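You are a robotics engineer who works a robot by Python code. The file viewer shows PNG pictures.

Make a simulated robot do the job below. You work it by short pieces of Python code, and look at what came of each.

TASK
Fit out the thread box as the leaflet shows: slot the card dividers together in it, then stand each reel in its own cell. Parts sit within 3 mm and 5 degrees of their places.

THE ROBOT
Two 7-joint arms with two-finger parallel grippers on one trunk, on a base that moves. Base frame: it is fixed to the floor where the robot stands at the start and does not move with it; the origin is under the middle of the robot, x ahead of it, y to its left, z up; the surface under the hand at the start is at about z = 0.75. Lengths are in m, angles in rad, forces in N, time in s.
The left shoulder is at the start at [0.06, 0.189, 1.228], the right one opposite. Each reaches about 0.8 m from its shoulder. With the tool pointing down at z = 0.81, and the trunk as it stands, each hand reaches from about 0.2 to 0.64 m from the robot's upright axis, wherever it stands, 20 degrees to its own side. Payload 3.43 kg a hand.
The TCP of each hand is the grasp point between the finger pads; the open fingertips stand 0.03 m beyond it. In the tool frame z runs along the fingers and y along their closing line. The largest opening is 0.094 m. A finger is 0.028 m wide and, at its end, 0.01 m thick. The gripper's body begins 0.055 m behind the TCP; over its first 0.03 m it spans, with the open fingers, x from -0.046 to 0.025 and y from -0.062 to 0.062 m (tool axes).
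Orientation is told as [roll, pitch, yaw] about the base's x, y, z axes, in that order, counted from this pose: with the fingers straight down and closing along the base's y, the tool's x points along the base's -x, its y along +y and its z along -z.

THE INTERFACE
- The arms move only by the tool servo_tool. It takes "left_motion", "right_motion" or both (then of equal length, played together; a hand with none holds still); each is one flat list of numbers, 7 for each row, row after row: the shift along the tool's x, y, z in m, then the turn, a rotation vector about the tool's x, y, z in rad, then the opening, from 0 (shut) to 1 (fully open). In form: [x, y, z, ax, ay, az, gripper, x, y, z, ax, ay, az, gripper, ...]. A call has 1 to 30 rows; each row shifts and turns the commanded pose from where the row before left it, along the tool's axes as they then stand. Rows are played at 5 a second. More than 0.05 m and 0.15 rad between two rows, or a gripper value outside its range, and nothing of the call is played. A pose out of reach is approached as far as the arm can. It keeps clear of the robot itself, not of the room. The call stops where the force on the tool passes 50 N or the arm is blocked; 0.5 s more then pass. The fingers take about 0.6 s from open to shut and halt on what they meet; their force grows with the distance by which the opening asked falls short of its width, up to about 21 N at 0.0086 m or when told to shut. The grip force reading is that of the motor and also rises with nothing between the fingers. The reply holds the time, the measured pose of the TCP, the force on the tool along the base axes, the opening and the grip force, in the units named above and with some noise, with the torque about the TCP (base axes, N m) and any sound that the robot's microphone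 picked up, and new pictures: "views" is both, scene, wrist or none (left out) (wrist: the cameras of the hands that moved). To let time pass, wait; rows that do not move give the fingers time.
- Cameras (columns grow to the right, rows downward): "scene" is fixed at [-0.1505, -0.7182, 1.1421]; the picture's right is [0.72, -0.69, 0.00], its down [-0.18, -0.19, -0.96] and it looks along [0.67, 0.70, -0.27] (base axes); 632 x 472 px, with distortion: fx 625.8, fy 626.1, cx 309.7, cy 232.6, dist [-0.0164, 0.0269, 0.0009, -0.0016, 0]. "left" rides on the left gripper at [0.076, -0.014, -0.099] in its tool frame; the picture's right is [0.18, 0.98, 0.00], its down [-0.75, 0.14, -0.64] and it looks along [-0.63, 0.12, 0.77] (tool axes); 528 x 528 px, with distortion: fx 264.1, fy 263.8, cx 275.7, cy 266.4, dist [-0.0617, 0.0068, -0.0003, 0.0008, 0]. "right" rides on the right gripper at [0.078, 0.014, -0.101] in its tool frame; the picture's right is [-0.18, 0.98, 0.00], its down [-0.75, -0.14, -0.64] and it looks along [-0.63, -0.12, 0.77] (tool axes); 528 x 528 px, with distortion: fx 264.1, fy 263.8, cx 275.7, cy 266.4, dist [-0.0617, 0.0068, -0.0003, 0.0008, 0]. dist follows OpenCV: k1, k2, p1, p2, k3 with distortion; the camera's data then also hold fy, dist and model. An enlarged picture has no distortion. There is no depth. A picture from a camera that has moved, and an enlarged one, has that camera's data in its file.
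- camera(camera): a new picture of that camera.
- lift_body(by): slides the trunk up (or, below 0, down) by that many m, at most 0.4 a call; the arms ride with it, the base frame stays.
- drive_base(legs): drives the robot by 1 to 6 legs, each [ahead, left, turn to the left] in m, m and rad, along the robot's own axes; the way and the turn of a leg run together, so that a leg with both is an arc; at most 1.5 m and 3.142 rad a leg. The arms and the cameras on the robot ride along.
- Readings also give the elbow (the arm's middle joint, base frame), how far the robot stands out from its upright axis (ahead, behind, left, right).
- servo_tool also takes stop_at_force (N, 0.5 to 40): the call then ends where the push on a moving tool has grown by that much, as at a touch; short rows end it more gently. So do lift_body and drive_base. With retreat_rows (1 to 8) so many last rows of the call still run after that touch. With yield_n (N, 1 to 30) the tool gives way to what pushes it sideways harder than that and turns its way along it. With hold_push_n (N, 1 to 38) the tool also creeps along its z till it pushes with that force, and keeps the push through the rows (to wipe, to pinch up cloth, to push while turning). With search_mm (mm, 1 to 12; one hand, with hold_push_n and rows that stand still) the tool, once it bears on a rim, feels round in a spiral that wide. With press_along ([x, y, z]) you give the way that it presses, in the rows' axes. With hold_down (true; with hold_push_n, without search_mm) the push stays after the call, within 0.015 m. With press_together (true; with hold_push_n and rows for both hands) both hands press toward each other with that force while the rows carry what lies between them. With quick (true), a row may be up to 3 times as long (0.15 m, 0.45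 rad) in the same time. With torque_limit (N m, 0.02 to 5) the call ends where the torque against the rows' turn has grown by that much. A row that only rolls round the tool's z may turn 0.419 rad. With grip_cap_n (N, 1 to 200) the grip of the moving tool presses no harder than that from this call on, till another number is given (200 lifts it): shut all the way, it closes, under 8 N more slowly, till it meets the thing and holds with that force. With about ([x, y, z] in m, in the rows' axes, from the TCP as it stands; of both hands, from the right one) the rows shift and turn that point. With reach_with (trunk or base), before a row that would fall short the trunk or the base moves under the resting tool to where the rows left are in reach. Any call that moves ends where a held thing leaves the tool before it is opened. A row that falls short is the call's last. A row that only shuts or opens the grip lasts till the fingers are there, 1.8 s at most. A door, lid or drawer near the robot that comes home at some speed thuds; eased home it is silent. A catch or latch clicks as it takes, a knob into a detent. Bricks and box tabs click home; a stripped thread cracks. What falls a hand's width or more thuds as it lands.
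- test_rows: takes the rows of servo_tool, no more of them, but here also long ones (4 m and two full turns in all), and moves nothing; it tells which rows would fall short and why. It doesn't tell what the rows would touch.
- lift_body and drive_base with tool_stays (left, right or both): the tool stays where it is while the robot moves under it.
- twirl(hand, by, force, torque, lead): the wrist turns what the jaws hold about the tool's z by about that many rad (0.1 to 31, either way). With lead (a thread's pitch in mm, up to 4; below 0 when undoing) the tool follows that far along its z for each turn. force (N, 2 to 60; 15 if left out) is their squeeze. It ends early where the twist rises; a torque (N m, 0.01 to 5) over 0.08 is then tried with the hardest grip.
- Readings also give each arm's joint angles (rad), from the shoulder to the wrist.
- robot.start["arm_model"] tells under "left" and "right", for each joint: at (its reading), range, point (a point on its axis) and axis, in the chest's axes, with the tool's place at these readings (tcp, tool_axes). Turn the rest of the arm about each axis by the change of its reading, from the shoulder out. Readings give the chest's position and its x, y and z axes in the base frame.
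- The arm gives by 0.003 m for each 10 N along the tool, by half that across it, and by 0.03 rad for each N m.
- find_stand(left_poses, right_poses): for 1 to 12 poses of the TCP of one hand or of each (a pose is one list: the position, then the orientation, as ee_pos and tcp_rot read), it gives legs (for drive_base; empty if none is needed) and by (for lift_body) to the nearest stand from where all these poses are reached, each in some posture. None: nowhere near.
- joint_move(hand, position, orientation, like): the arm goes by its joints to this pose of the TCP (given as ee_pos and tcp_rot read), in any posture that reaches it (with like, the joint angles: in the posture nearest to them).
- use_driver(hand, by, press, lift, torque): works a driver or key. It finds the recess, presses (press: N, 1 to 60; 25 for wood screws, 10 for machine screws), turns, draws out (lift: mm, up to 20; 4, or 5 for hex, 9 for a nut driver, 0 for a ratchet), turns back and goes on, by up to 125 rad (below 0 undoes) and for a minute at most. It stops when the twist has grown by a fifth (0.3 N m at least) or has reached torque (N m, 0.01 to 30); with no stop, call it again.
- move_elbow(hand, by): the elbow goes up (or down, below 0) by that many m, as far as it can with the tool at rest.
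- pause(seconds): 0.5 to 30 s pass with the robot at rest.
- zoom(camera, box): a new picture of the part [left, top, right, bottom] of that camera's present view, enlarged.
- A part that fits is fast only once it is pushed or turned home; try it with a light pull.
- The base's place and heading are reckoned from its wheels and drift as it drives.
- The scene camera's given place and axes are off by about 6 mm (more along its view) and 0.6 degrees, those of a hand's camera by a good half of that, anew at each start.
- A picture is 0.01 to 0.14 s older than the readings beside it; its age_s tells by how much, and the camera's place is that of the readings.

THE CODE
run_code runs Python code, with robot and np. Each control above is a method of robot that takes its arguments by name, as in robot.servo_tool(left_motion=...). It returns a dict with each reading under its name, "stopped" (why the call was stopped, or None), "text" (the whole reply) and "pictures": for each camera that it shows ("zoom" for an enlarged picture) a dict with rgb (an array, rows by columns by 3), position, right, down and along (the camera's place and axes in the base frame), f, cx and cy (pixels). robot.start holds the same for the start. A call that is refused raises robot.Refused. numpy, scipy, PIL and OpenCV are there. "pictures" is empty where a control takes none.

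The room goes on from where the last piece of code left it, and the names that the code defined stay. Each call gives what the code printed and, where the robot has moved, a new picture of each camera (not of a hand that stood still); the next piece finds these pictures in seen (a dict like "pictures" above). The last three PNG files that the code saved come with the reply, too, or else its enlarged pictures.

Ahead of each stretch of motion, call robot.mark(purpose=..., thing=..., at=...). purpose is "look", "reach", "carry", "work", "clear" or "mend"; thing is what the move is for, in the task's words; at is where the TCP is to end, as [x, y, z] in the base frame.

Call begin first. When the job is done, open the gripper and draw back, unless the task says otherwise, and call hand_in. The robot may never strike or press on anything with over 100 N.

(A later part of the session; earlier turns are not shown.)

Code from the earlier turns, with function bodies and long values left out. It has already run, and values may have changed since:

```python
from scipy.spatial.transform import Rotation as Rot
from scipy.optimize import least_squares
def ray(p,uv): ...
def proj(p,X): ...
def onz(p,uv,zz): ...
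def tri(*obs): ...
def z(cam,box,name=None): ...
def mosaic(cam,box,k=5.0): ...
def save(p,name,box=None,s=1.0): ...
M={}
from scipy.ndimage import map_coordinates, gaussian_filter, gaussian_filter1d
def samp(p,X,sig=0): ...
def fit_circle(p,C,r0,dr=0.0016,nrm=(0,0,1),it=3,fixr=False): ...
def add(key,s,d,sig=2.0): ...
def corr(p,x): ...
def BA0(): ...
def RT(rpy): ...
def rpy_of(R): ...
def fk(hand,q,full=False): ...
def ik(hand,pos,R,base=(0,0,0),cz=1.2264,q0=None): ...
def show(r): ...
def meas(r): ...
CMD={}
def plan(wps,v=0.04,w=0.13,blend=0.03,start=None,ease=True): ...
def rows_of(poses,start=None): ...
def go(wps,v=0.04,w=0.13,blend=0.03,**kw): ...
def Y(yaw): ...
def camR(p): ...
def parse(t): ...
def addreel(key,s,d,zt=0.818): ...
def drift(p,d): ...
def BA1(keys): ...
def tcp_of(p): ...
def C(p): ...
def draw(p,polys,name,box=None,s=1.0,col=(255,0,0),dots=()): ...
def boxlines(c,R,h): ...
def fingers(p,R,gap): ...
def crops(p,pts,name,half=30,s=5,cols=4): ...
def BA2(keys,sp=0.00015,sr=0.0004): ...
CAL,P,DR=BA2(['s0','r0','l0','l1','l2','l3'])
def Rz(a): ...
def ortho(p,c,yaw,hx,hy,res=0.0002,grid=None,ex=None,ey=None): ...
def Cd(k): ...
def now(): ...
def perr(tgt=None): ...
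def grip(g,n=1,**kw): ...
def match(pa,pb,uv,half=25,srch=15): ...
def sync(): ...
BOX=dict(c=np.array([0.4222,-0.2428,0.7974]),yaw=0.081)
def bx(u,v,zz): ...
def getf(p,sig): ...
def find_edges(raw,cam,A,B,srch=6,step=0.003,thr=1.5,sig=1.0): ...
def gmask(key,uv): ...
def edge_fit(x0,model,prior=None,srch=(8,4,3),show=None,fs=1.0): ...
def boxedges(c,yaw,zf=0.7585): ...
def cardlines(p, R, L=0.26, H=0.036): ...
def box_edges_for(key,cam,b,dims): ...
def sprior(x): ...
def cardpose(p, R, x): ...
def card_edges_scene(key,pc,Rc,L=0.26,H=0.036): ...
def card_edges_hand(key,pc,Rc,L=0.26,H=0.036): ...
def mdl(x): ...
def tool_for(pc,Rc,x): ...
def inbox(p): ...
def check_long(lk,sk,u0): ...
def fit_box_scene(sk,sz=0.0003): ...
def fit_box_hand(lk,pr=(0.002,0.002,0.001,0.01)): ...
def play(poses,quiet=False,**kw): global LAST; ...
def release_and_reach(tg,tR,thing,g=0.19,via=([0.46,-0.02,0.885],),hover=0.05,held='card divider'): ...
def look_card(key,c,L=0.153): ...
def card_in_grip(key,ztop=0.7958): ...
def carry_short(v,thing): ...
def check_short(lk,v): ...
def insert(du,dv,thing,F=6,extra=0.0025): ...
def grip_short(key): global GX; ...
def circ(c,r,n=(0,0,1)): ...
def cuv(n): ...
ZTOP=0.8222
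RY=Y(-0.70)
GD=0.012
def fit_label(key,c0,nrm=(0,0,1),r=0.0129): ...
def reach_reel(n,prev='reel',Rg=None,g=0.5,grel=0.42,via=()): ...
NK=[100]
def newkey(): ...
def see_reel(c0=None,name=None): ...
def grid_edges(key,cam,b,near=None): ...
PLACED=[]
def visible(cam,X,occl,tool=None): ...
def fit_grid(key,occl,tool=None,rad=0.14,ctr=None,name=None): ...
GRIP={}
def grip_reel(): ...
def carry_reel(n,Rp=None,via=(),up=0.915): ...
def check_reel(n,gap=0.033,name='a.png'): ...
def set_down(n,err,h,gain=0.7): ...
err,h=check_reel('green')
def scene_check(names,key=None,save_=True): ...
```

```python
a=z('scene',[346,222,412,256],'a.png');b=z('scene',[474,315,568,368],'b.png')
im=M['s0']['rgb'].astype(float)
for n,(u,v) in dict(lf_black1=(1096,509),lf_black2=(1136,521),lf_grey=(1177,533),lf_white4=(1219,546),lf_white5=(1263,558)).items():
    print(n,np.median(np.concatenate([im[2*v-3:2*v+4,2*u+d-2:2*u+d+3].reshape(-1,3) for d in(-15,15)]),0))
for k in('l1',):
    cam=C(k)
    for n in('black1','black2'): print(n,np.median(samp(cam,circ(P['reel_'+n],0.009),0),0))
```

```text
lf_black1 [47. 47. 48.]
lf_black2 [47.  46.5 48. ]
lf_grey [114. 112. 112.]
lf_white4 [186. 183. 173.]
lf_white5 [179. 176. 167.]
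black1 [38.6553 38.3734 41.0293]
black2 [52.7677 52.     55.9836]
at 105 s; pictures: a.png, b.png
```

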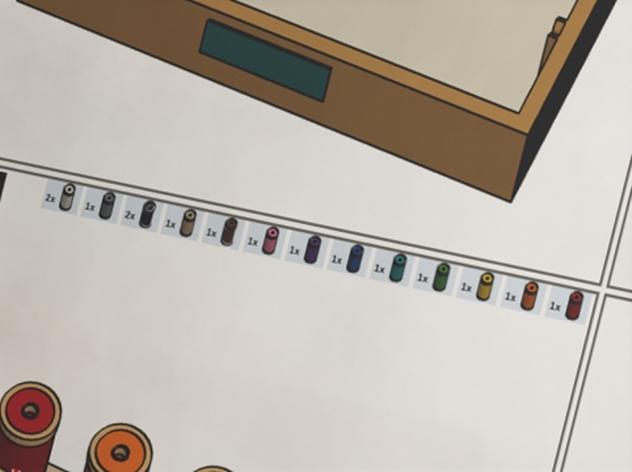

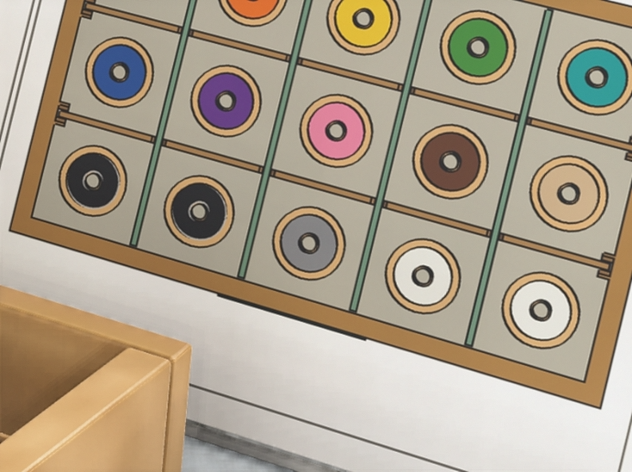

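```python
def place_cycle(n,Rp=None,via=()):
    if not grip_reel(): print('GRIP NOT OK');return False
    r=carry_reel(n,Rp,via)
    if r['stopped']: return False
    err,h=check_reel(n)
    if np.abs(err).max()>0.004 or not 0.003<h<0.015: print('CHECK NOT OK');return False
    r=set_down(n,err,h)
    err,h=check_reel(n)
    ok=np.linalg.norm(err)<0.0016 and h<0.0025 and (r['stopped'] or r['left_contact_force'][2]>1.5)
    if ok: PLACED.append(n)
    else: print('NOT RELEASED')
    return ok
def next_reel(n,prev,**kw):
    r=reach_reel(n,prev=prev.rstrip('12')+' reel',**kw)
    if r['stopped']: return False
    t,e=see_reel(P['reel_'+n])
    return e<0.0002 and np.abs(t[:2]).max()<0.0035 and abs(t[2]-GD)<0.0035
ok=place_cycle('black2') and next_reel('orange','black2');print(ok)
scene_check(PLACED)
```

```text
t 106.5 rows 1 pos [0.4279 0.1216 0.8308] err mm [ 2.  -0.8 -1. ] mrad [ 3. -3.  2.] F [0.0, -0.3, 0.3] T [0.0, 0.02, 0.01] gap 0.0315 20.7
reel top in tool mm [ 1.6 -0.1 11.7] r 0.01293 fit 0.03 world [0.4264 0.1223 0.8198]
t 109.8 rows 14 pos [ 0.3665 -0.196   0.8413] err mm [ 1.1 -1.  -0.6] mrad [-1. -1.  2.] F [-0.9, 0.0, 0.0] T [0.01, -0.02, -0.03] gap 0.0315 21.0
grid fit mm/mrad [ 0.75 -1.11 -0.22  0.52] n 167 / 195 mad 0.38
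black2 in tool [ 1.4 -0.1 12. ] fit 0.03 top err [ 0.2 -0. ] bottom err [0.3 0. ] above floor 8.4
t 111.1 rows 4 pos [ 0.3667 -0.1957  0.8335] err mm [ 1.5 -0.7  4. ] mrad [-1. -1.  2.] F [0.3, -0.2, -0.3] T [-0.03, 0.02, -0.01] gap 0.0315 21.2
    ["stopped in row 4 (left hand): the force on the tool changed by as much as was asked; the commanded pose now lies on the row's line, as far along as the tool got"]
grid fit mm/mrad [ 1.15 -0.3  -0.49  2.9 ] n 168 / 183 mad 0.39
black2 in tool [ 1.4 -0.1 12. ] fit 0.03 top err [-0.2  1.1] bottom err [-0.1  1. ] above floor 0.6
t 115.4 rows 14 pos [0.4393 0.1866 0.8296] err mm [ 0.5  1.9 -2.1] mrad [-1.  3.  0.] F [-0.2, -0.2, 0.2] T [-0.02, 0.0, 0.03] gap 0.0474 0.0
reel top in tool mm [-0.3 -0.9 10.2] r 0.01295 fit 0.03 world [0.4372 0.1849 0.8201]
True
s109 box shift mm/mrad [ 0.25 -0.18 -0.    2.77]
   green uv err [ 0.2 -0.2] across 0.3 along 0.0 r 12.97 fit 0.06
   black2 uv err [0.8 1.4] across -0.5 along 1.5 r 12.91 fit 0.06
at 115 s; pictures: scene, left, a.png, b.png
```

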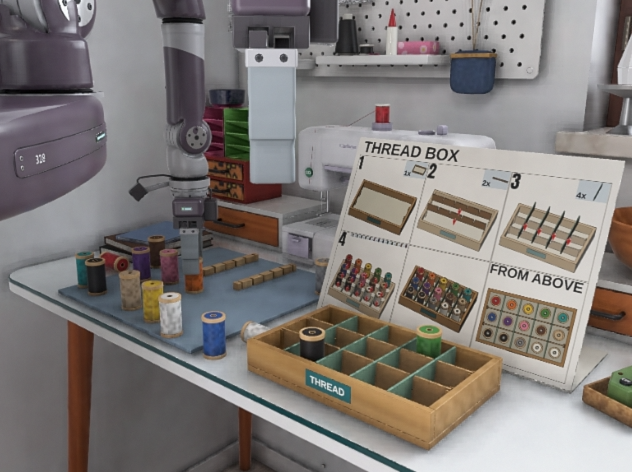

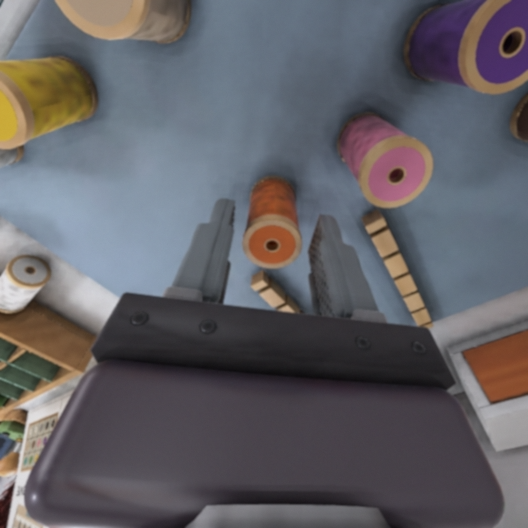

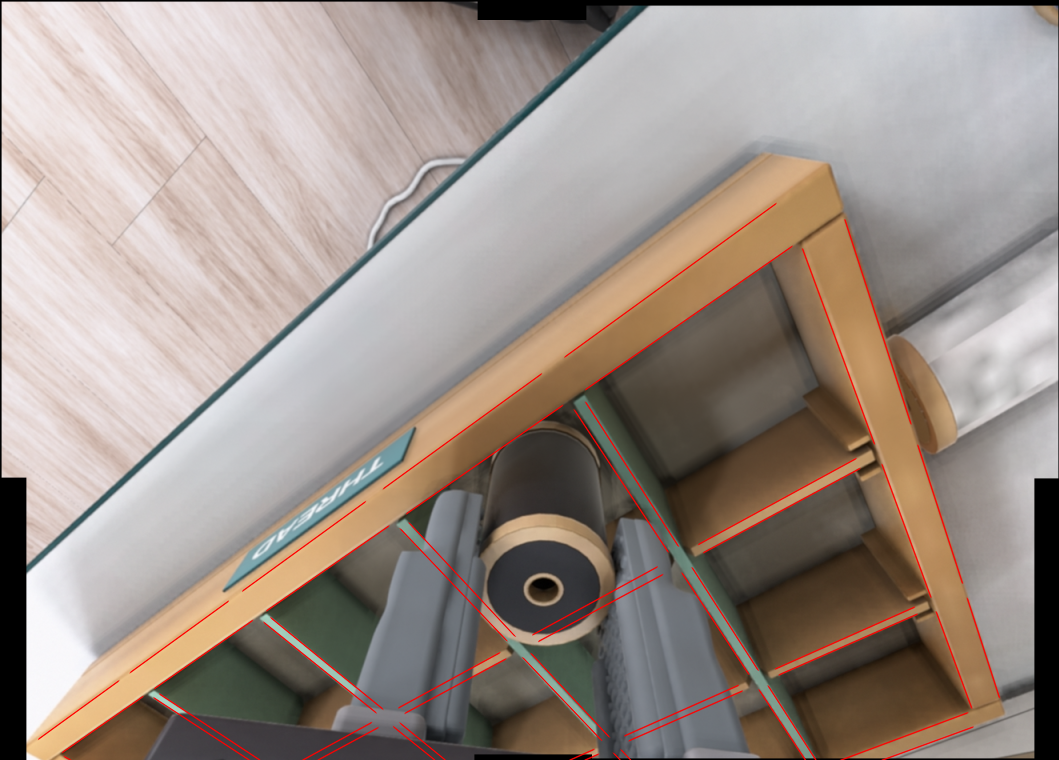

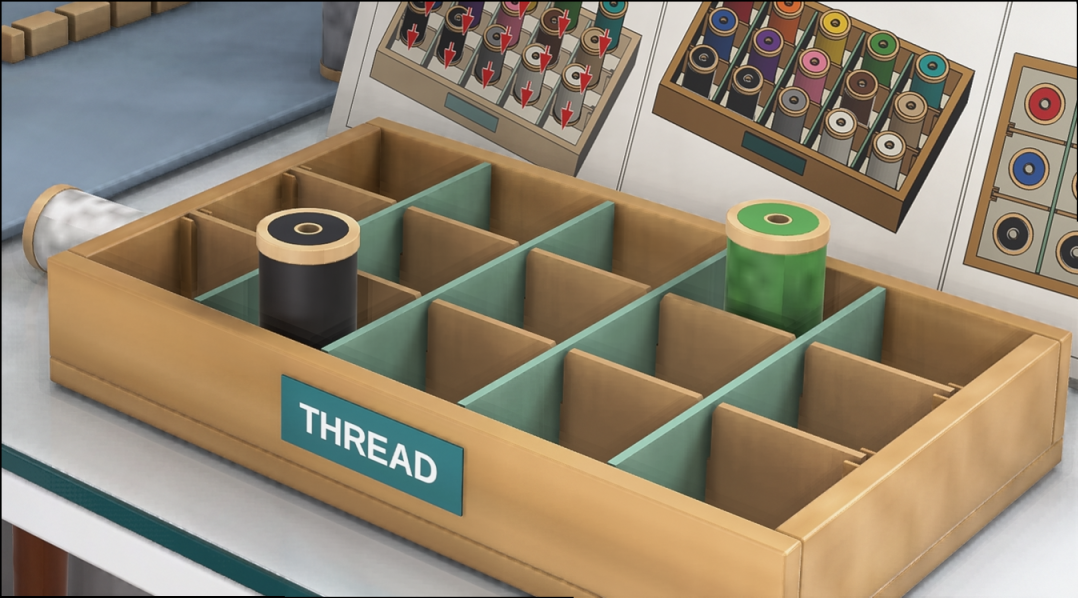

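```python
ok=place_cycle('orange') and next_reel('pink','orange');print(ok)
scene_check(PLACED[-1:])
```

```text
t 116.4 rows 1 pos [0.4392 0.1869 0.83  ] err mm [ 0.4  2.2 -1.7] mrad [-3. -2. -0.] F [0.2, 0.2, 0.0] T [-0.03, -0.01, 0.02] gap 0.0318 20.9
reel top in tool mm [ 0.2 -0.2 10.3] r 0.01309 fit 0.04 world [0.4387 0.1862 0.8201]
t 120.4 rows 15 pos [ 0.4694 -0.1881  0.8409] err mm [-1.  -2.6  0.4] mrad [-3. -2. -0.] F [0.9, 0.2, -0.7] T [0.03, -0.02, 0.02] gap 0.0316 21.4
grid fit mm/mrad [ 1.34 -0.65 -0.56  0.03] n 215 / 244 mad 0.54
orange in tool [ 0.1 -0.2 10.4] fit 0.03 top err [-1.4 -1. ] bottom err [-1.4 -0.9] above floor 10.2
t 121.6 rows 4 pos [ 0.471  -0.1852  0.8332] err mm [-0.3 -0.4  6.9] mrad [-2. -1. -0.] F [-0.2, 0.1, 0.5] T [-0.01, -0.01, 0.03] gap 0.0316 20.9
    ["stopped in row 4 (left hand): the force on the tool changed by as much as was asked; the commanded pose now lies on the row's line, as far along as the tool got"]
grid fit mm/mrad [ 0.04  0.57 -1.06  0.87] n 195 / 223 mad 0.48
orange in tool [ 0.1 -0.2 10.4] fit 0.03 top err [0.8 1. ] bottom err [0.6 1.1] above floor 0.9
t 126.4 rows 15 pos [0.4335 0.2526 0.8297] err mm [ 0.5 -1.6 -2.2] mrad [-2. -6. -2.] F [-0.1, 0.1, 0.0] T [0.0, 0.03, 0.04] gap 0.0469 0.1
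reel top in tool mm [ 1.3  1.  10.4] r 0.01302 fit 0.03 world [0.432  0.2546 0.821 ]
True
s113 box shift mm/mrad [ 0.26 -0.17 -0.    2.38]
   orange uv err [1.6 0.6] across 0.4 along 1.7 r 12.97 fit 0.06
at 126 s; pictures: scene, left, a.png, b.png
```

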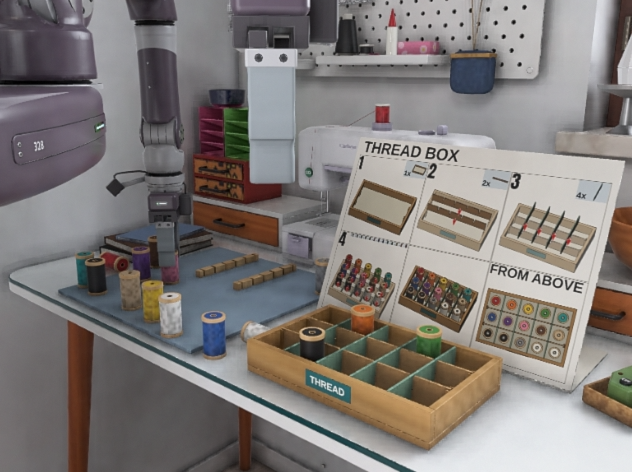

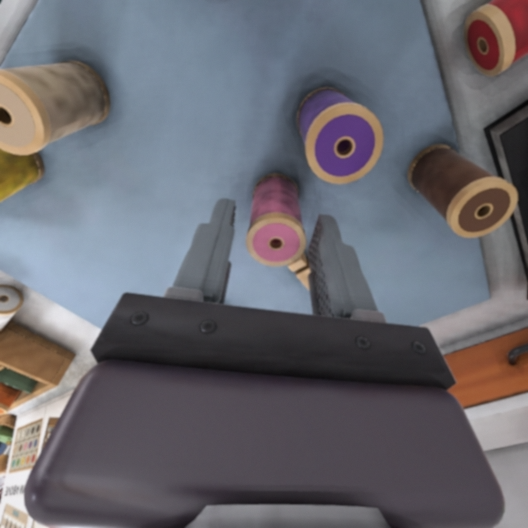

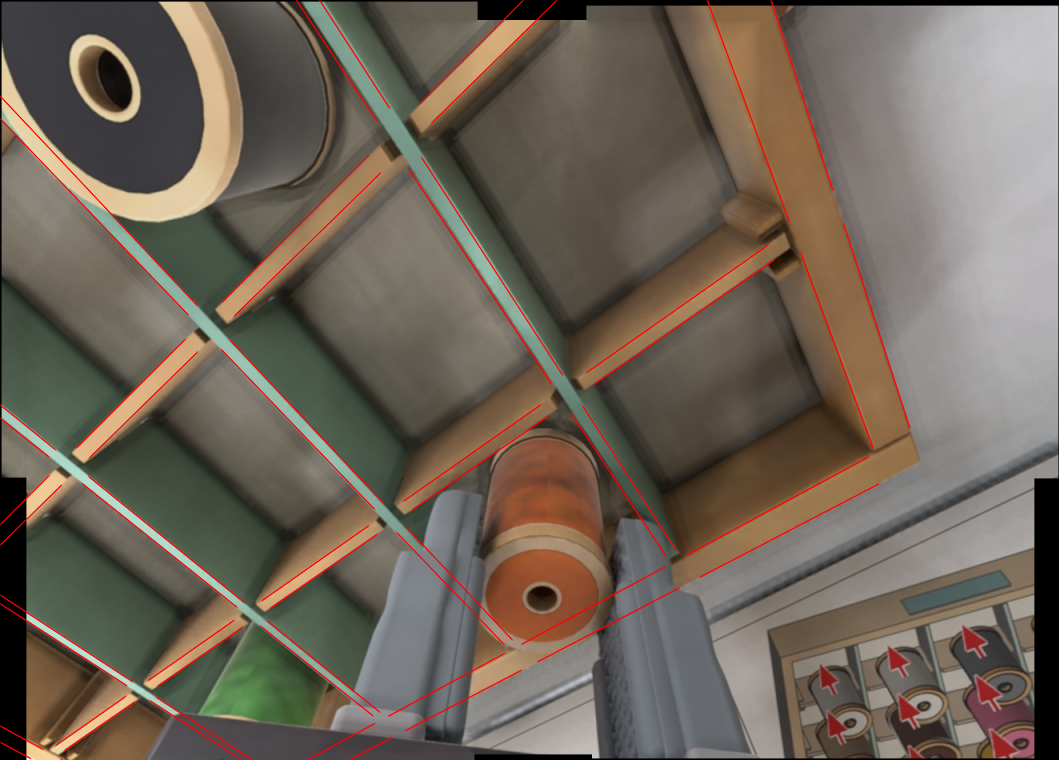

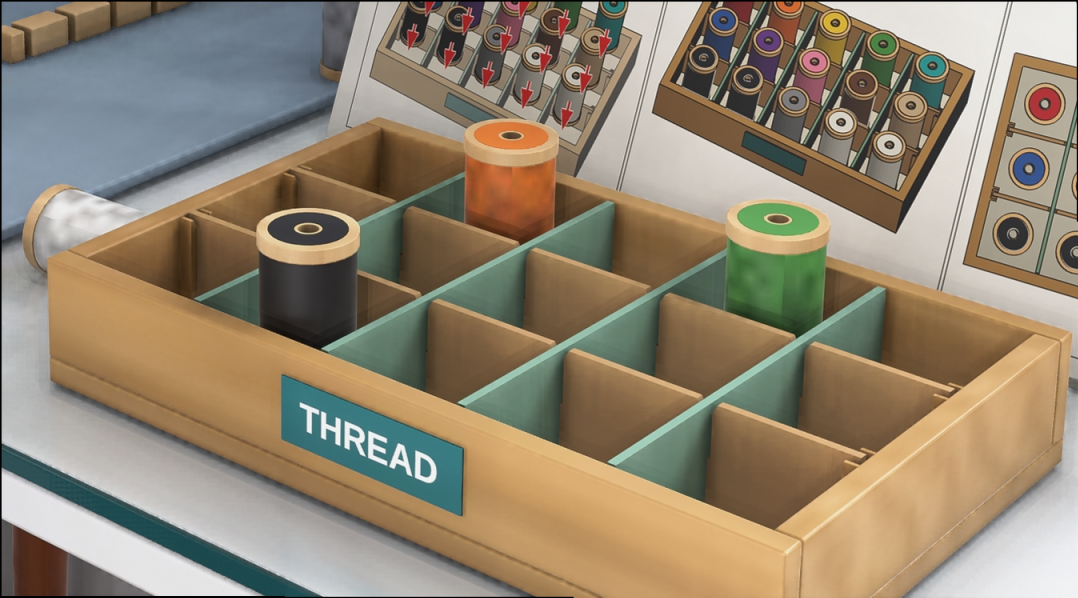

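```python
set_down.__defaults__=(0.4,);GD=0.013
ok=place_cycle('pink') and next_reel('purple','pink');print(ok)
scene_check(PLACED[-1:])
```

```text
t 127.2 rows 1 pos [0.4335 0.253  0.8302] err mm [ 0.5 -1.2 -1.7] mrad [-3. -5. -2.] F [0.0, 0.2, -0.4] T [0.04, 0.03, -0.01] gap 0.0315 20.8
reel top in tool mm [ 1.3 -0.  11.2] r 0.0131 fit 0.03 world [0.4314 0.2542 0.8206]
t 133.2 rows 19 pos [ 0.4216 -0.2434  0.8411] err mm [-1.   0.1 -0.3] mrad [-3. -5. -2.] F [0.7, -0.1, -0.5] T [-0.01, 0.01, 0.04] gap 0.0315 20.9
grid fit mm/mrad [ 0.41 -0.7  -0.74 -0.53] n 252 / 290 mad 0.39
pink in tool [ 1.2 -0.1 11.3] fit 0.03 top err [-1.6  0.4] bottom err [-1.6  0.4] above floor 9.9
t 134.6 rows 4 pos [ 0.4223 -0.2444  0.8327] err mm [-1.  -0.8  5.2] mrad [-3. -5. -2.] F [0.5, 0.3, -0.2] T [0.03, -0.01, -0.01] gap 0.0315 21.5
    ["stopped in row 4 (left hand): the force on the tool changed by as much as was asked; the commanded pose now lies on the row's line, as far along as the tool got"]
grid fit mm/mrad [ 0.89  1.01 -1.32 -0.49] n 238 / 271 mad 0.33
pink in tool [ 1.2 -0.1 11.2] fit 0.05 top err [-0.6 -0.5] bottom err [-0.6 -0.3] above floor 1.0
t 139.9 rows 18 pos [0.4049 0.305  0.83  ] err mm [ 1.2  0.2 -2.9] mrad [ 1. -5. -6.] F [-0.4, -0.1, 0.3] T [-0.01, -0.01, 0.0] gap 0.0467 0.0
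reel top in tool mm [ 1.5  0.1 11.7] r 0.01287 fit 0.03 world [0.4036 0.3053 0.8196]
True
s117 box shift mm/mrad [ 0.26 -0.17 -0.    2.56]
   pink uv err [-0.4 -0.1] across -0.1 along -0.4 r 13.03 fit 0.08
at 140 s; pictures: scene, left, a.png, b.png
```

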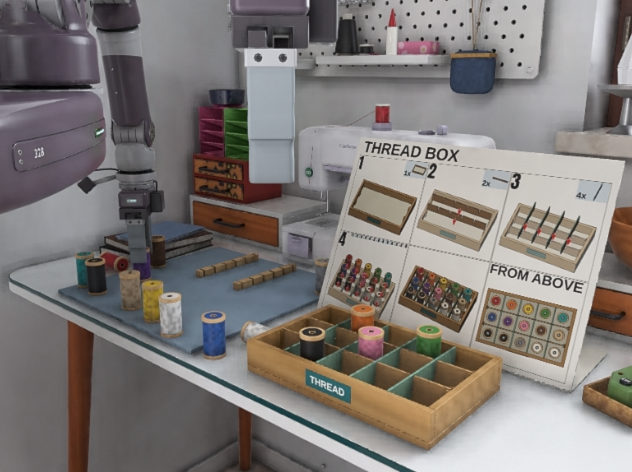

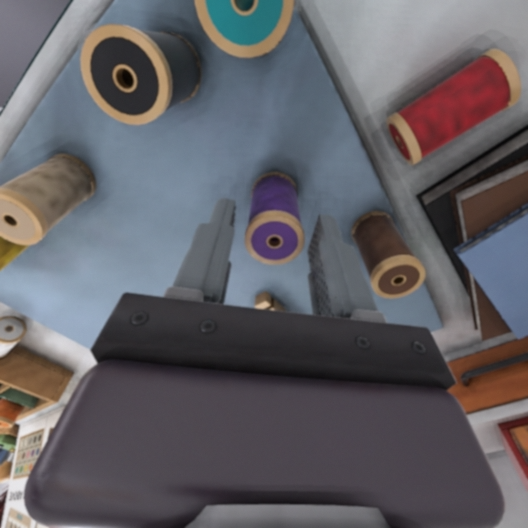

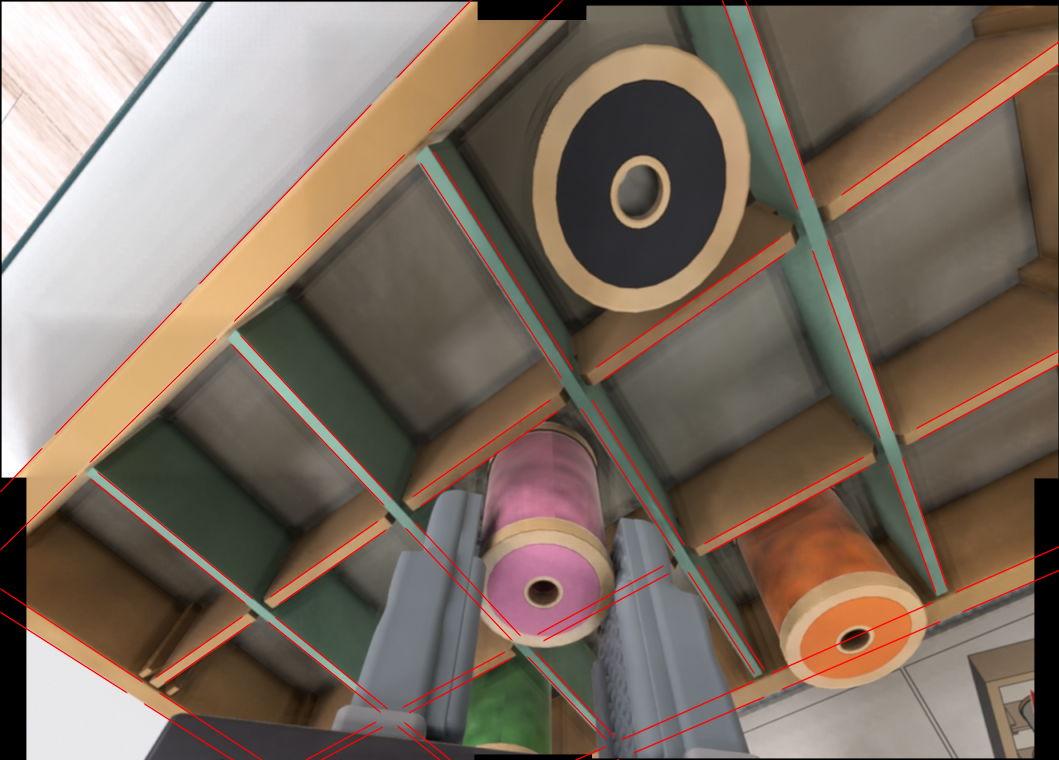

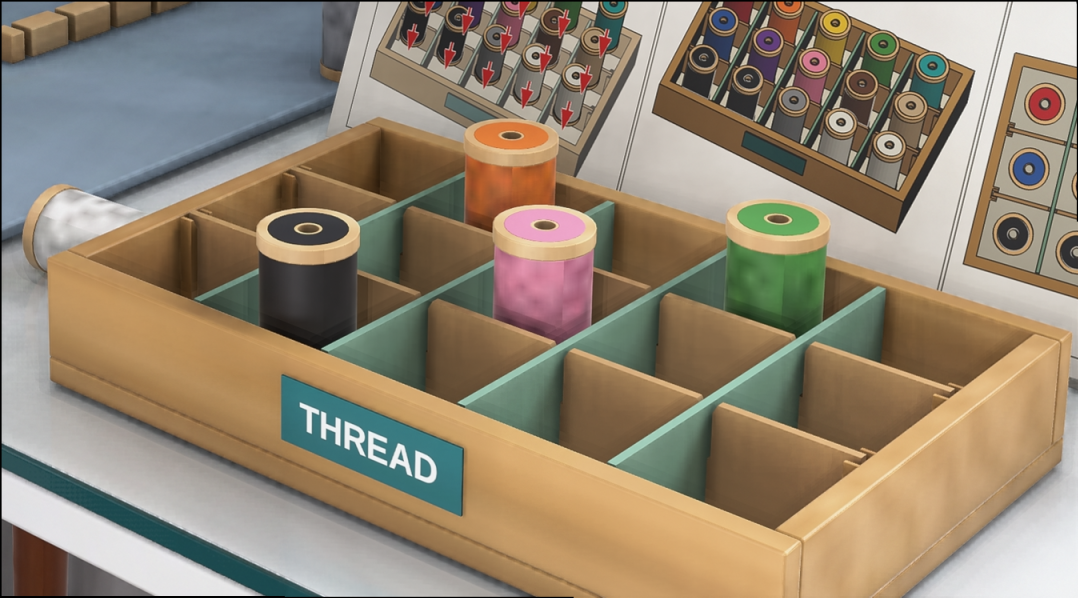

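```python
def plan(wps,v=0.04,w=0.13,blend=0.03,start=None,ease=True,kc=0.7):
    p0,R0_,g0=start or (CMD['p'],CMD['R'],CMD['g'])
    Ps=[np.array(p0,float)];Rs=[R0_];Gs=[g0]
    for p,R,g in wps:
        Ps.append(np.array(p,float));Rs.append(Rs[-1] if R is None else R);Gs.append(Gs[-1] if g is None else g)
    n=len(Ps)-1
    def mix(A,B,s):
        rv=Rot.from_matrix(A[1].T@B[1]).as_rotvec()
        return (A[0]*(1-s)+B[0]*s,A[1]@Rot.from_rotvec(rv*s).as_matrix(),A[2]*(1-s)+B[2]*s)
    lin=lambda i,t:mix((Ps[i],Rs[i],Gs[i]),(Ps[i+1],Rs[i+1],Gs[i+1]),t)
    L=[max(np.linalg.norm(Ps[i+1]-Ps[i]),1e-6) for i in range(n)]
    dense=[]
    for i in range(n):
        a=min(0.45,blend/L[i]) if i>0 else 0; b=min(0.45,blend/L[i]) if i<n-1 else 0
        for t in np.linspace(a,1-b,40): dense.append(lin(i,t))
        if i<n-1:
            a2=min(0.45,blend/L[i+1])
            for s in np.linspace(0,1,20)[1:-1]: dense.append(mix(lin(i,1-b+b*s),lin(i+1,a2*s),s))
    c=[0];dp=None
    for A,B in zip(dense[:-1],dense[1:]):
        d=B[0]-A[0];l=np.linalg.norm(d);turn=0
        if l>1e-7:
            if dp is not None: turn=np.arccos(np.clip(dp@d/l,-1,1))
            dp=d/l
        c.append(c[-1]+max(l/v,np.linalg.norm(Rot.from_matrix(A[1].T@B[1]).as_rotvec())/w,abs(B[2]-A[2])/0.35,1e-9)+(kc*turn if blend>=0.01 else 0))
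    c=np.array(c)
    if ease and c[-1]>1.0:
        N=int(np.ceil(c[-1]+1.0)); wts=np.ones(N);wts[0]=wts[-1]=0.5
    else:
        N=max(1,int(np.ceil(c[-1]-1e-6)));wts=np.ones(N)
    out=[]
    for t in np.cumsum(wts)/wts.sum()*c[-1]:
        j=min(max(np.searchsorted(c,t),1),len(c)-1);out.append(mix(dense[j-1],dense[j],np.clip((t-c[j-1])/(c[j]-c[j-1]),0,1)))
    return out
kred=newkey();M[kred]=mosaic('left',[370,30,528,330],4);save(M[kred],'c.png',s=0.7);print(kred)
CMD['p']=CMD['p']+[0,0,-0.001]
ok=place_cycle('purple') and next_reel('brown','purple',Rg=Y(-1.3));print(ok)
scene_check(PLACED[-1:])
```

```text
l118
t 140.7 rows 1 pos [0.4045 0.3051 0.83  ] err mm [ 0.8  0.3 -1.9] mrad [ 0. -4. -6.] F [1.3, -0.5, 0.6] T [0.0, -0.05, -0.02] gap 0.0318 20.2
reel top in tool mm [ 0.8  0.  11.6] r 0.01305 fit 0.03 world [0.4036 0.3049 0.8197]
t 145.5 rows 21 pos [ 0.4179 -0.1925  0.8421] err mm [ 0.2 -2.2  0.3] mrad [ 0. -4. -6.] F [0.3, -0.2, -0.3] T [-0.01, 0.0, -0.01] gap 0.0318 20.7
grid fit mm/mrad [-0.16 -0.17 -1.09 -1.17] n 233 / 260 mad 0.42
purple in tool [ 0.6  0.  11.9] fit 0.03 top err [ 0.2 -1.5] bottom err [ 0.2 -1.3] above floor 9.1
t 146.9 rows 4 pos [ 0.4183 -0.1913  0.8342] err mm [ 0.7 -1.5  5.5] mrad [ 0. -4. -6.] F [0.6, -1.0, -1.1] T [-0.01, -0.03, -0.01] gap 0.0318 21.5
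    ["stopped in row 4 (left hand): the force on the tool changed by as much as was asked; the commanded pose now lies on the row's line, as far along as the tool got"]
grid fit mm/mrad [ 0.05 -0.53 -0.28  0.77] n 215 / 250 mad 0.39
purple in tool [ 0.6  0.  11.9] fit 0.03 top err [-0.2 -0. ] bottom err [-0.2  0.2] above floor 0.4
t 153.3 rows 20 pos [0.4695 0.3574 0.8309] err mm [ 0.9  0.3 -2. ] mrad [-6. -6.  1.] F [-0.6, 0.6, 0.8] T [0.0, 0.03, -0.02] gap 0.0477 0.2
reel top in tool mm [ 0.5 -0.8 11.3] r 0.01295 fit 0.03 world [0.4679 0.3584 0.8203]
True
s122 box shift mm/mrad [ 0.27 -0.17 -0.    3.11]
   purple uv err [-0.4  0.2] across -0.4 along -0.2 r 12.92 fit 0.05
at 153 s; pictures: scene, left, c.png, a.png, b.png
```

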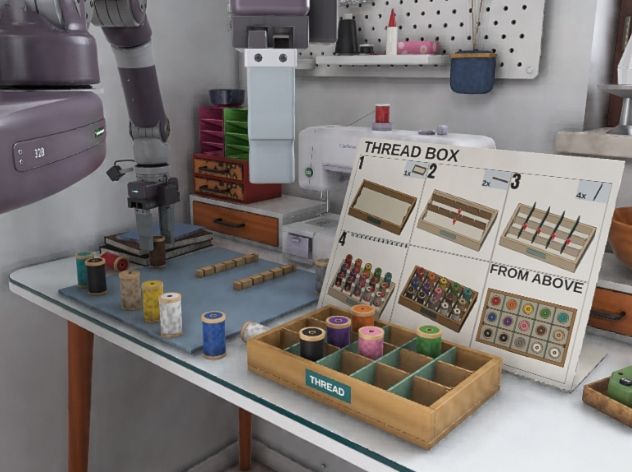

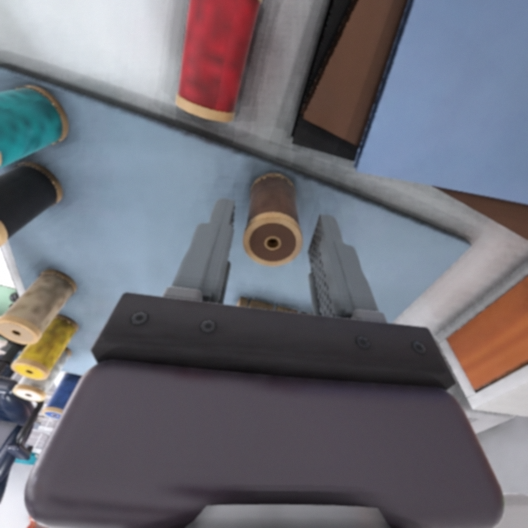

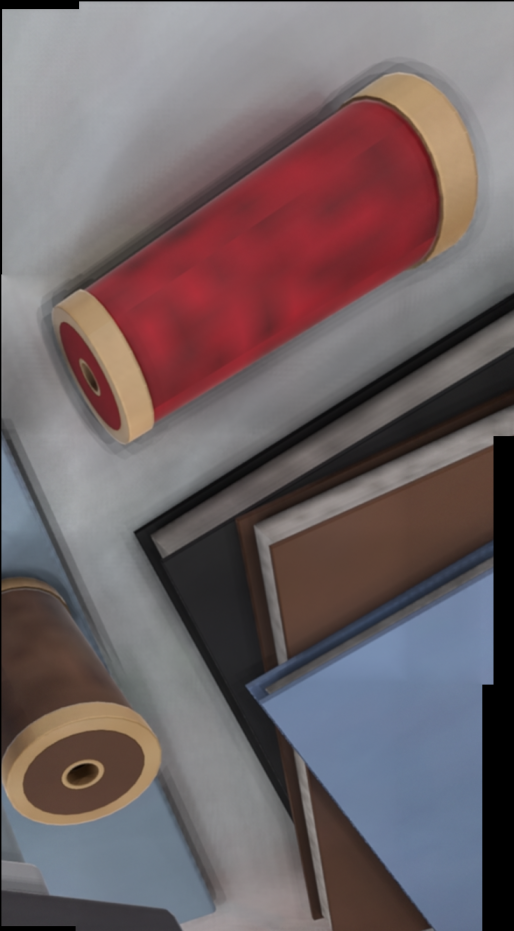

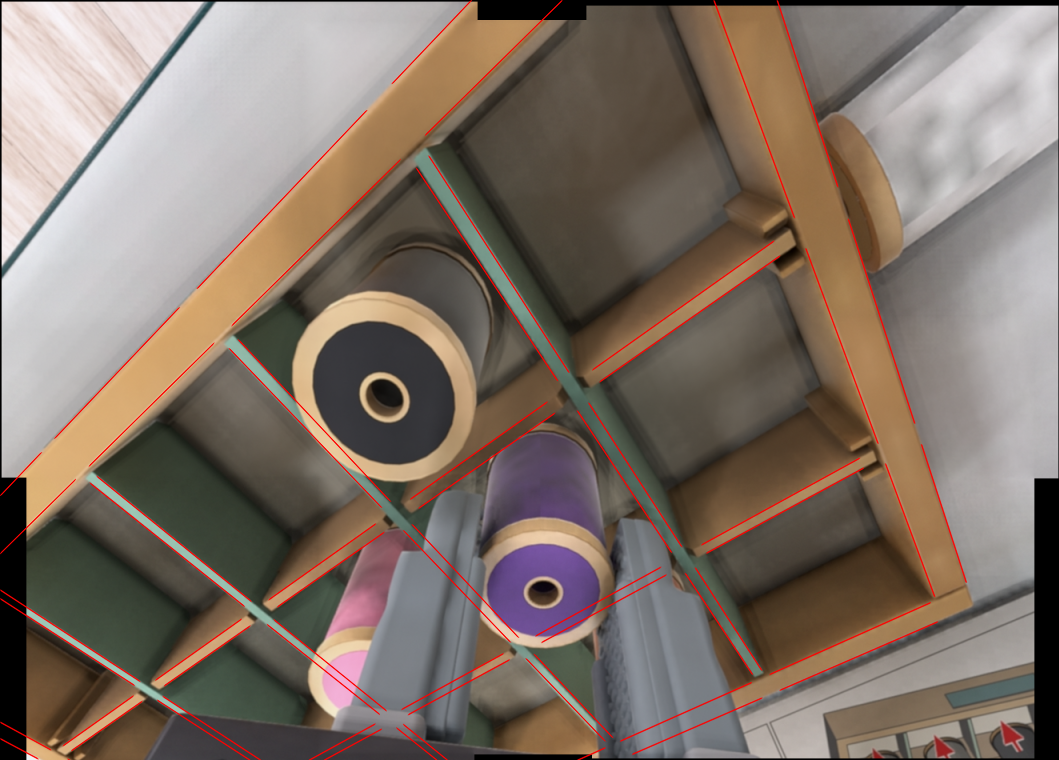

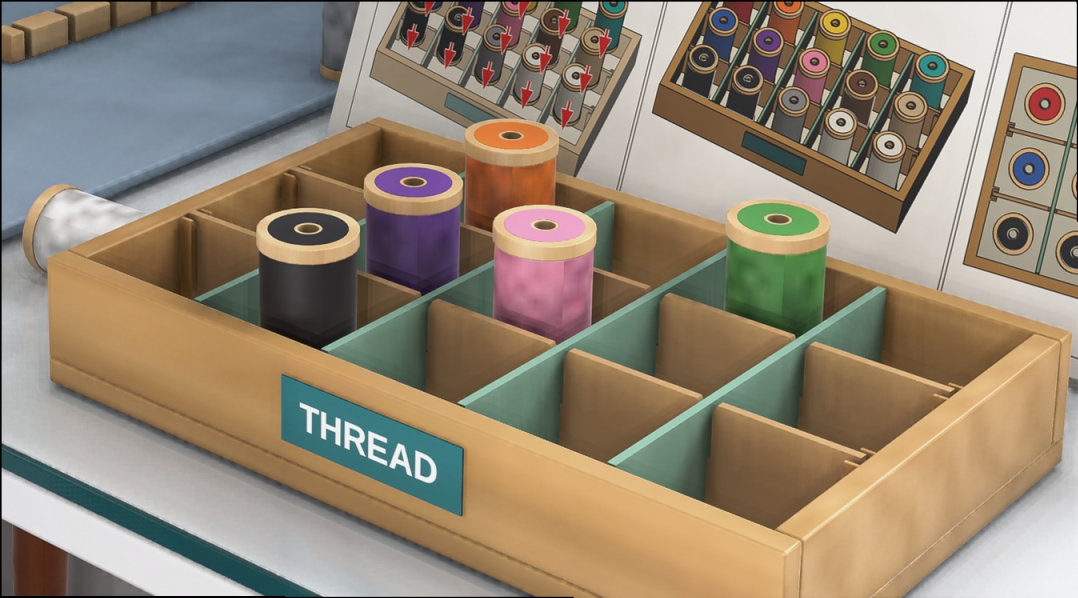

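```python
kred2=newkey();M[kred2]=mosaic('left',[160,0,400,190],4);print(kred2)
ok=place_cycle('brown') and next_reel('teal','brown',Rg=Y(-1.25));print(ok)
scene_check(PLACED[-1:])
```

```text
l123
t 154.2 rows 1 pos [0.4696 0.3569 0.8307] err mm [ 1.  -0.2 -2.2] mrad [-6. -4.  1.] F [-0.3, 0.1, -0.5] T [0.03, 0.0, -0.02] gap 0.0319 21.2
reel top in tool mm [ 0.9  0.  11. ] r 0.01312 fit 0.03 world [0.4687 0.3584 0.8204]
t 160.1 rows 25 pos [ 0.4268 -0.2986  0.8398] err mm [ 0.1 -2.5 -1.4] mrad [-2. -7.  0.] F [-0.2, -0.4, -0.6] T [-0.04, -0.03, 0.0] gap 0.0319 21.3
grid fit mm/mrad [ 0.01 -0.53 -2.28 -0.39] n 213 / 249 mad 0.64
brown in tool [ 0.7  0.  11.2] fit 0.03 top err [-1.1 -1.4] bottom err [-0.9 -1.3] above floor 7.8
t 161.4 rows 3 pos [ 0.4269 -0.2965  0.8328] err mm [-0.1 -1.   3.4] mrad [-2. -7.  0.] F [-0.1, 0.6, 0.0] T [-0.01, -0.01, -0.03] gap 0.0319 20.9
    ["stopped in row 3 (left hand): the force on the tool changed by as much as was asked; the commanded pose now lies on the row's line, as far along as the tool got"]
grid fit mm/mrad [ 0.45 -0.77 -1.58 -1.05] n 198 / 245 mad 0.61
brown in tool [ 0.7  0.  11.2] fit 0.03 top err [-0.7  0.1] bottom err [-0.4  0.1] above floor 0.9
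t 167.6 rows 22 pos [0.315  0.3452 0.8287] err mm [ 0.6 -0.2 -4.1] mrad [-5. -6.  1.] F [-0.3, -0.1, -0.2] T [0.0, -0.04, 0.01] gap 0.0469 0.0
reel top in tool mm [ 1.7 -0.1  9.9] r 0.01299 fit 0.03 world [0.3143 0.3467 0.8206]
True
s127 box shift mm/mrad [ 0.28 -0.19 -0.    3.76]
   brown uv err [-0.1  0.3] across -0.3 along 0.0 r 12.93 fit 0.05
at 168 s; pictures: scene, left, a.png, b.png
```

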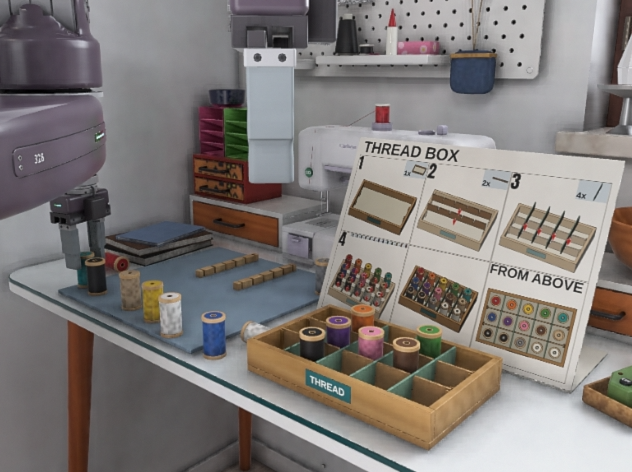

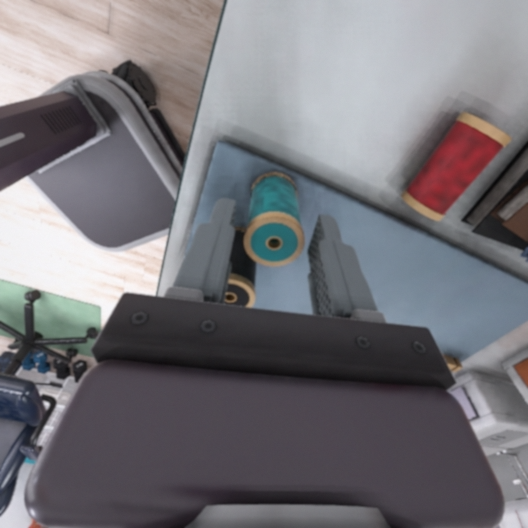

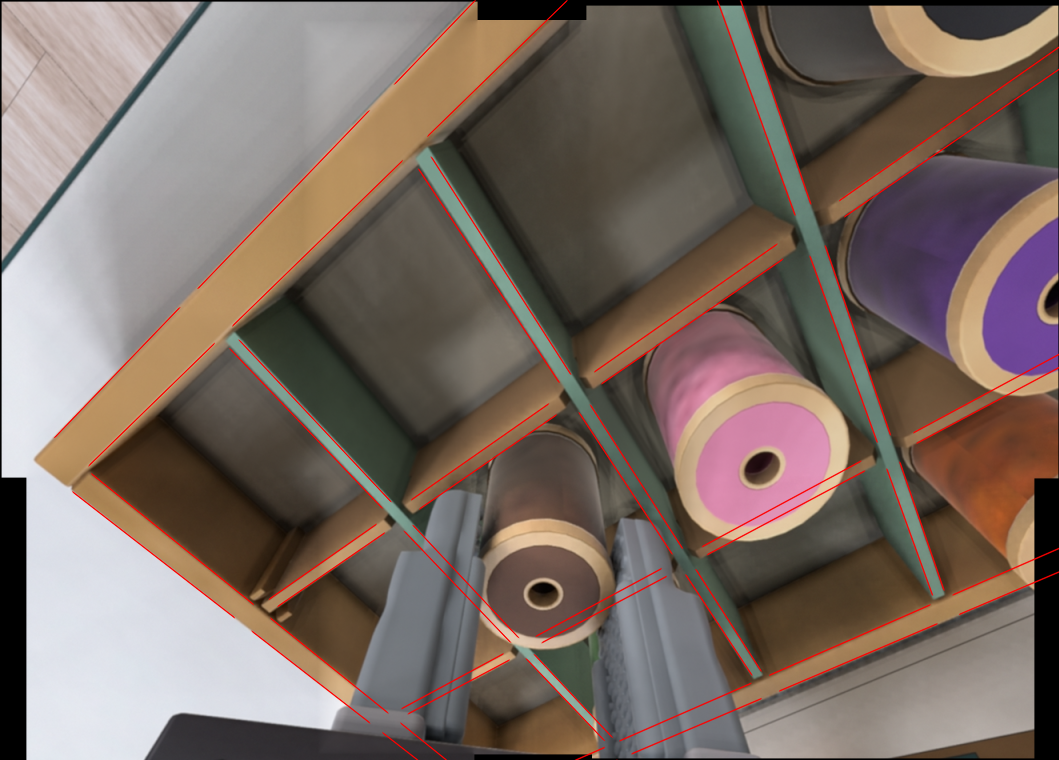

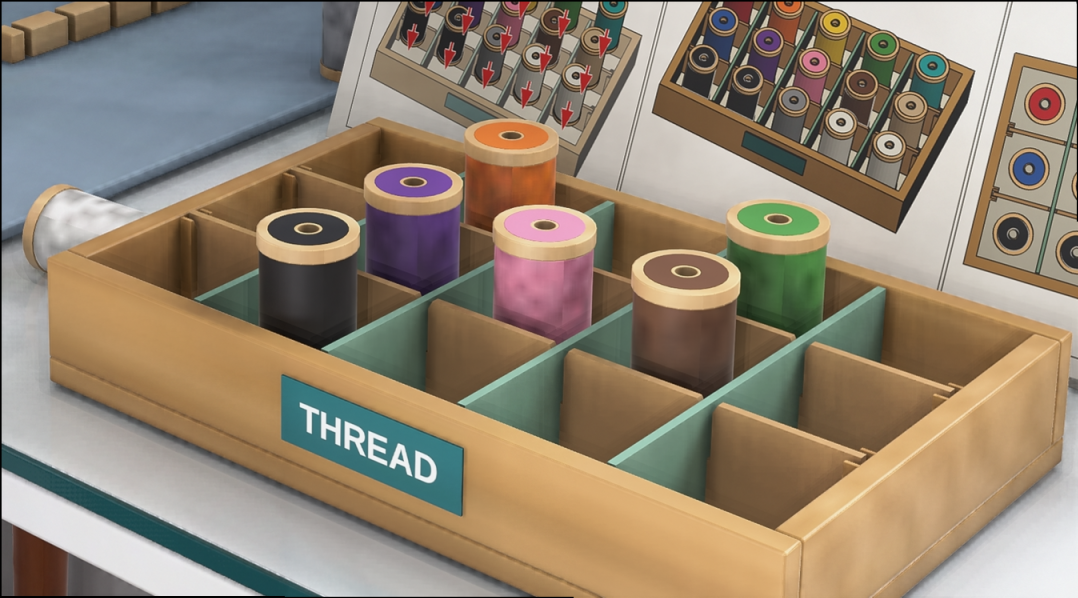

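```python
kred3=newkey();M[kred3]=mosaic('left',[390,90,528,260],4);print(kred3)
if grip_reel():
    CMD['R']=Rot.from_rotvec([-0.0028,-0.0045,0]).as_matrix()@CMD['R'];CMD['p']=CMD['p']+[0.0005,0,-0.002]
    def finish(n,Rp=None,via=()):
        r=carry_reel(n,Rp,via)
        if r['stopped']: return False
        err,h=check_reel(n)
        if np.abs(err).max()>0.004 or not 0.003<h<0.015: print('CHECK NOT OK');return False
        r=set_down(n,err,h)
        err,h=check_reel(n)
        ok=np.linalg.norm(err)<0.0016 and h<0.0025 and (r['stopped'] or r['left_contact_force'][2]>1.5)
        if ok: PLACED.append(n)
        else: print('NOT RELEASED')
        return ok
    ok=finish('teal') and next_reel('black1','teal');print(ok)
scene_check(PLACED[-1:])
```

```text
l128
t 168.6 rows 1 pos [0.3146 0.3451 0.8288] err mm [ 0.2 -0.3 -4. ] mrad [-8. -5.  1.] F [0.0, -0.4, -1.3] T [-0.02, 0.0, -0.05] gap 0.0316 21.1
reel top in tool mm [1.8 0.1 9.9] r 0.01325 fit 0.03 world [0.3141 0.3466 0.8207]
t 174.8 rows 26 pos [ 0.4846 -0.3462  0.8394] err mm [-0.  -0.9 -0.7] mrad [ 4. -2. -5.] F [0.0, 0.3, -0.5] T [0.0, -0.01, 0.01] gap 0.0314 20.8
grid fit mm/mrad [ 0.68 -0.76 -1.07 -0.24] n 148 / 165 mad 0.46
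teal in tool [ 1.7  0.  10. ] fit 0.03 top err [-0.7 -0.5] bottom err [-1.   0.1] above floor 8.3
t 176.2 rows 4 pos [ 0.4855 -0.3475  0.8318] err mm [ 0.5 -2.2  4. ] mrad [ 4. -2. -5.] F [0.9, 0.4, 1.0] T [-0.01, -0.01, 0.0] gap 0.0314 21.3
    ["stopped in row 4 (left hand): the force on the tool changed by as much as was asked; the commanded pose now lies on the row's line, as far along as the tool got"]
grid fit mm/mrad [-0.34 -0.61 -0.67 -0.88] n 141 / 154 mad 0.51
teal in tool [ 1.7  0.  10. ] fit 0.03 top err [-0.6 -0.8] bottom err [-0.8 -0.3] above floor 0.7
t 182.1 rows 22 pos [0.3087 0.2933 0.8329] err mm [-0.9 -0.7  0.1] mrad [-1. -2. -4.] F [0.6, -0.4, 1.0] T [-0.02, 0.01, 0.01] gap 0.0467 0.1
reel top in tool mm [ 0.2  0.7 13.2] r 0.01296 fit 0.03 world [0.3092 0.295  0.8203]
True
s132 box shift mm/mrad [ 0.33 -0.18 -0.    5.17]
   teal uv err [-1.   0.3] across -0.7 along -0.7 r 12.93 fit 0.04
at 182 s; pictures: scene, left, a.png, b.png
```

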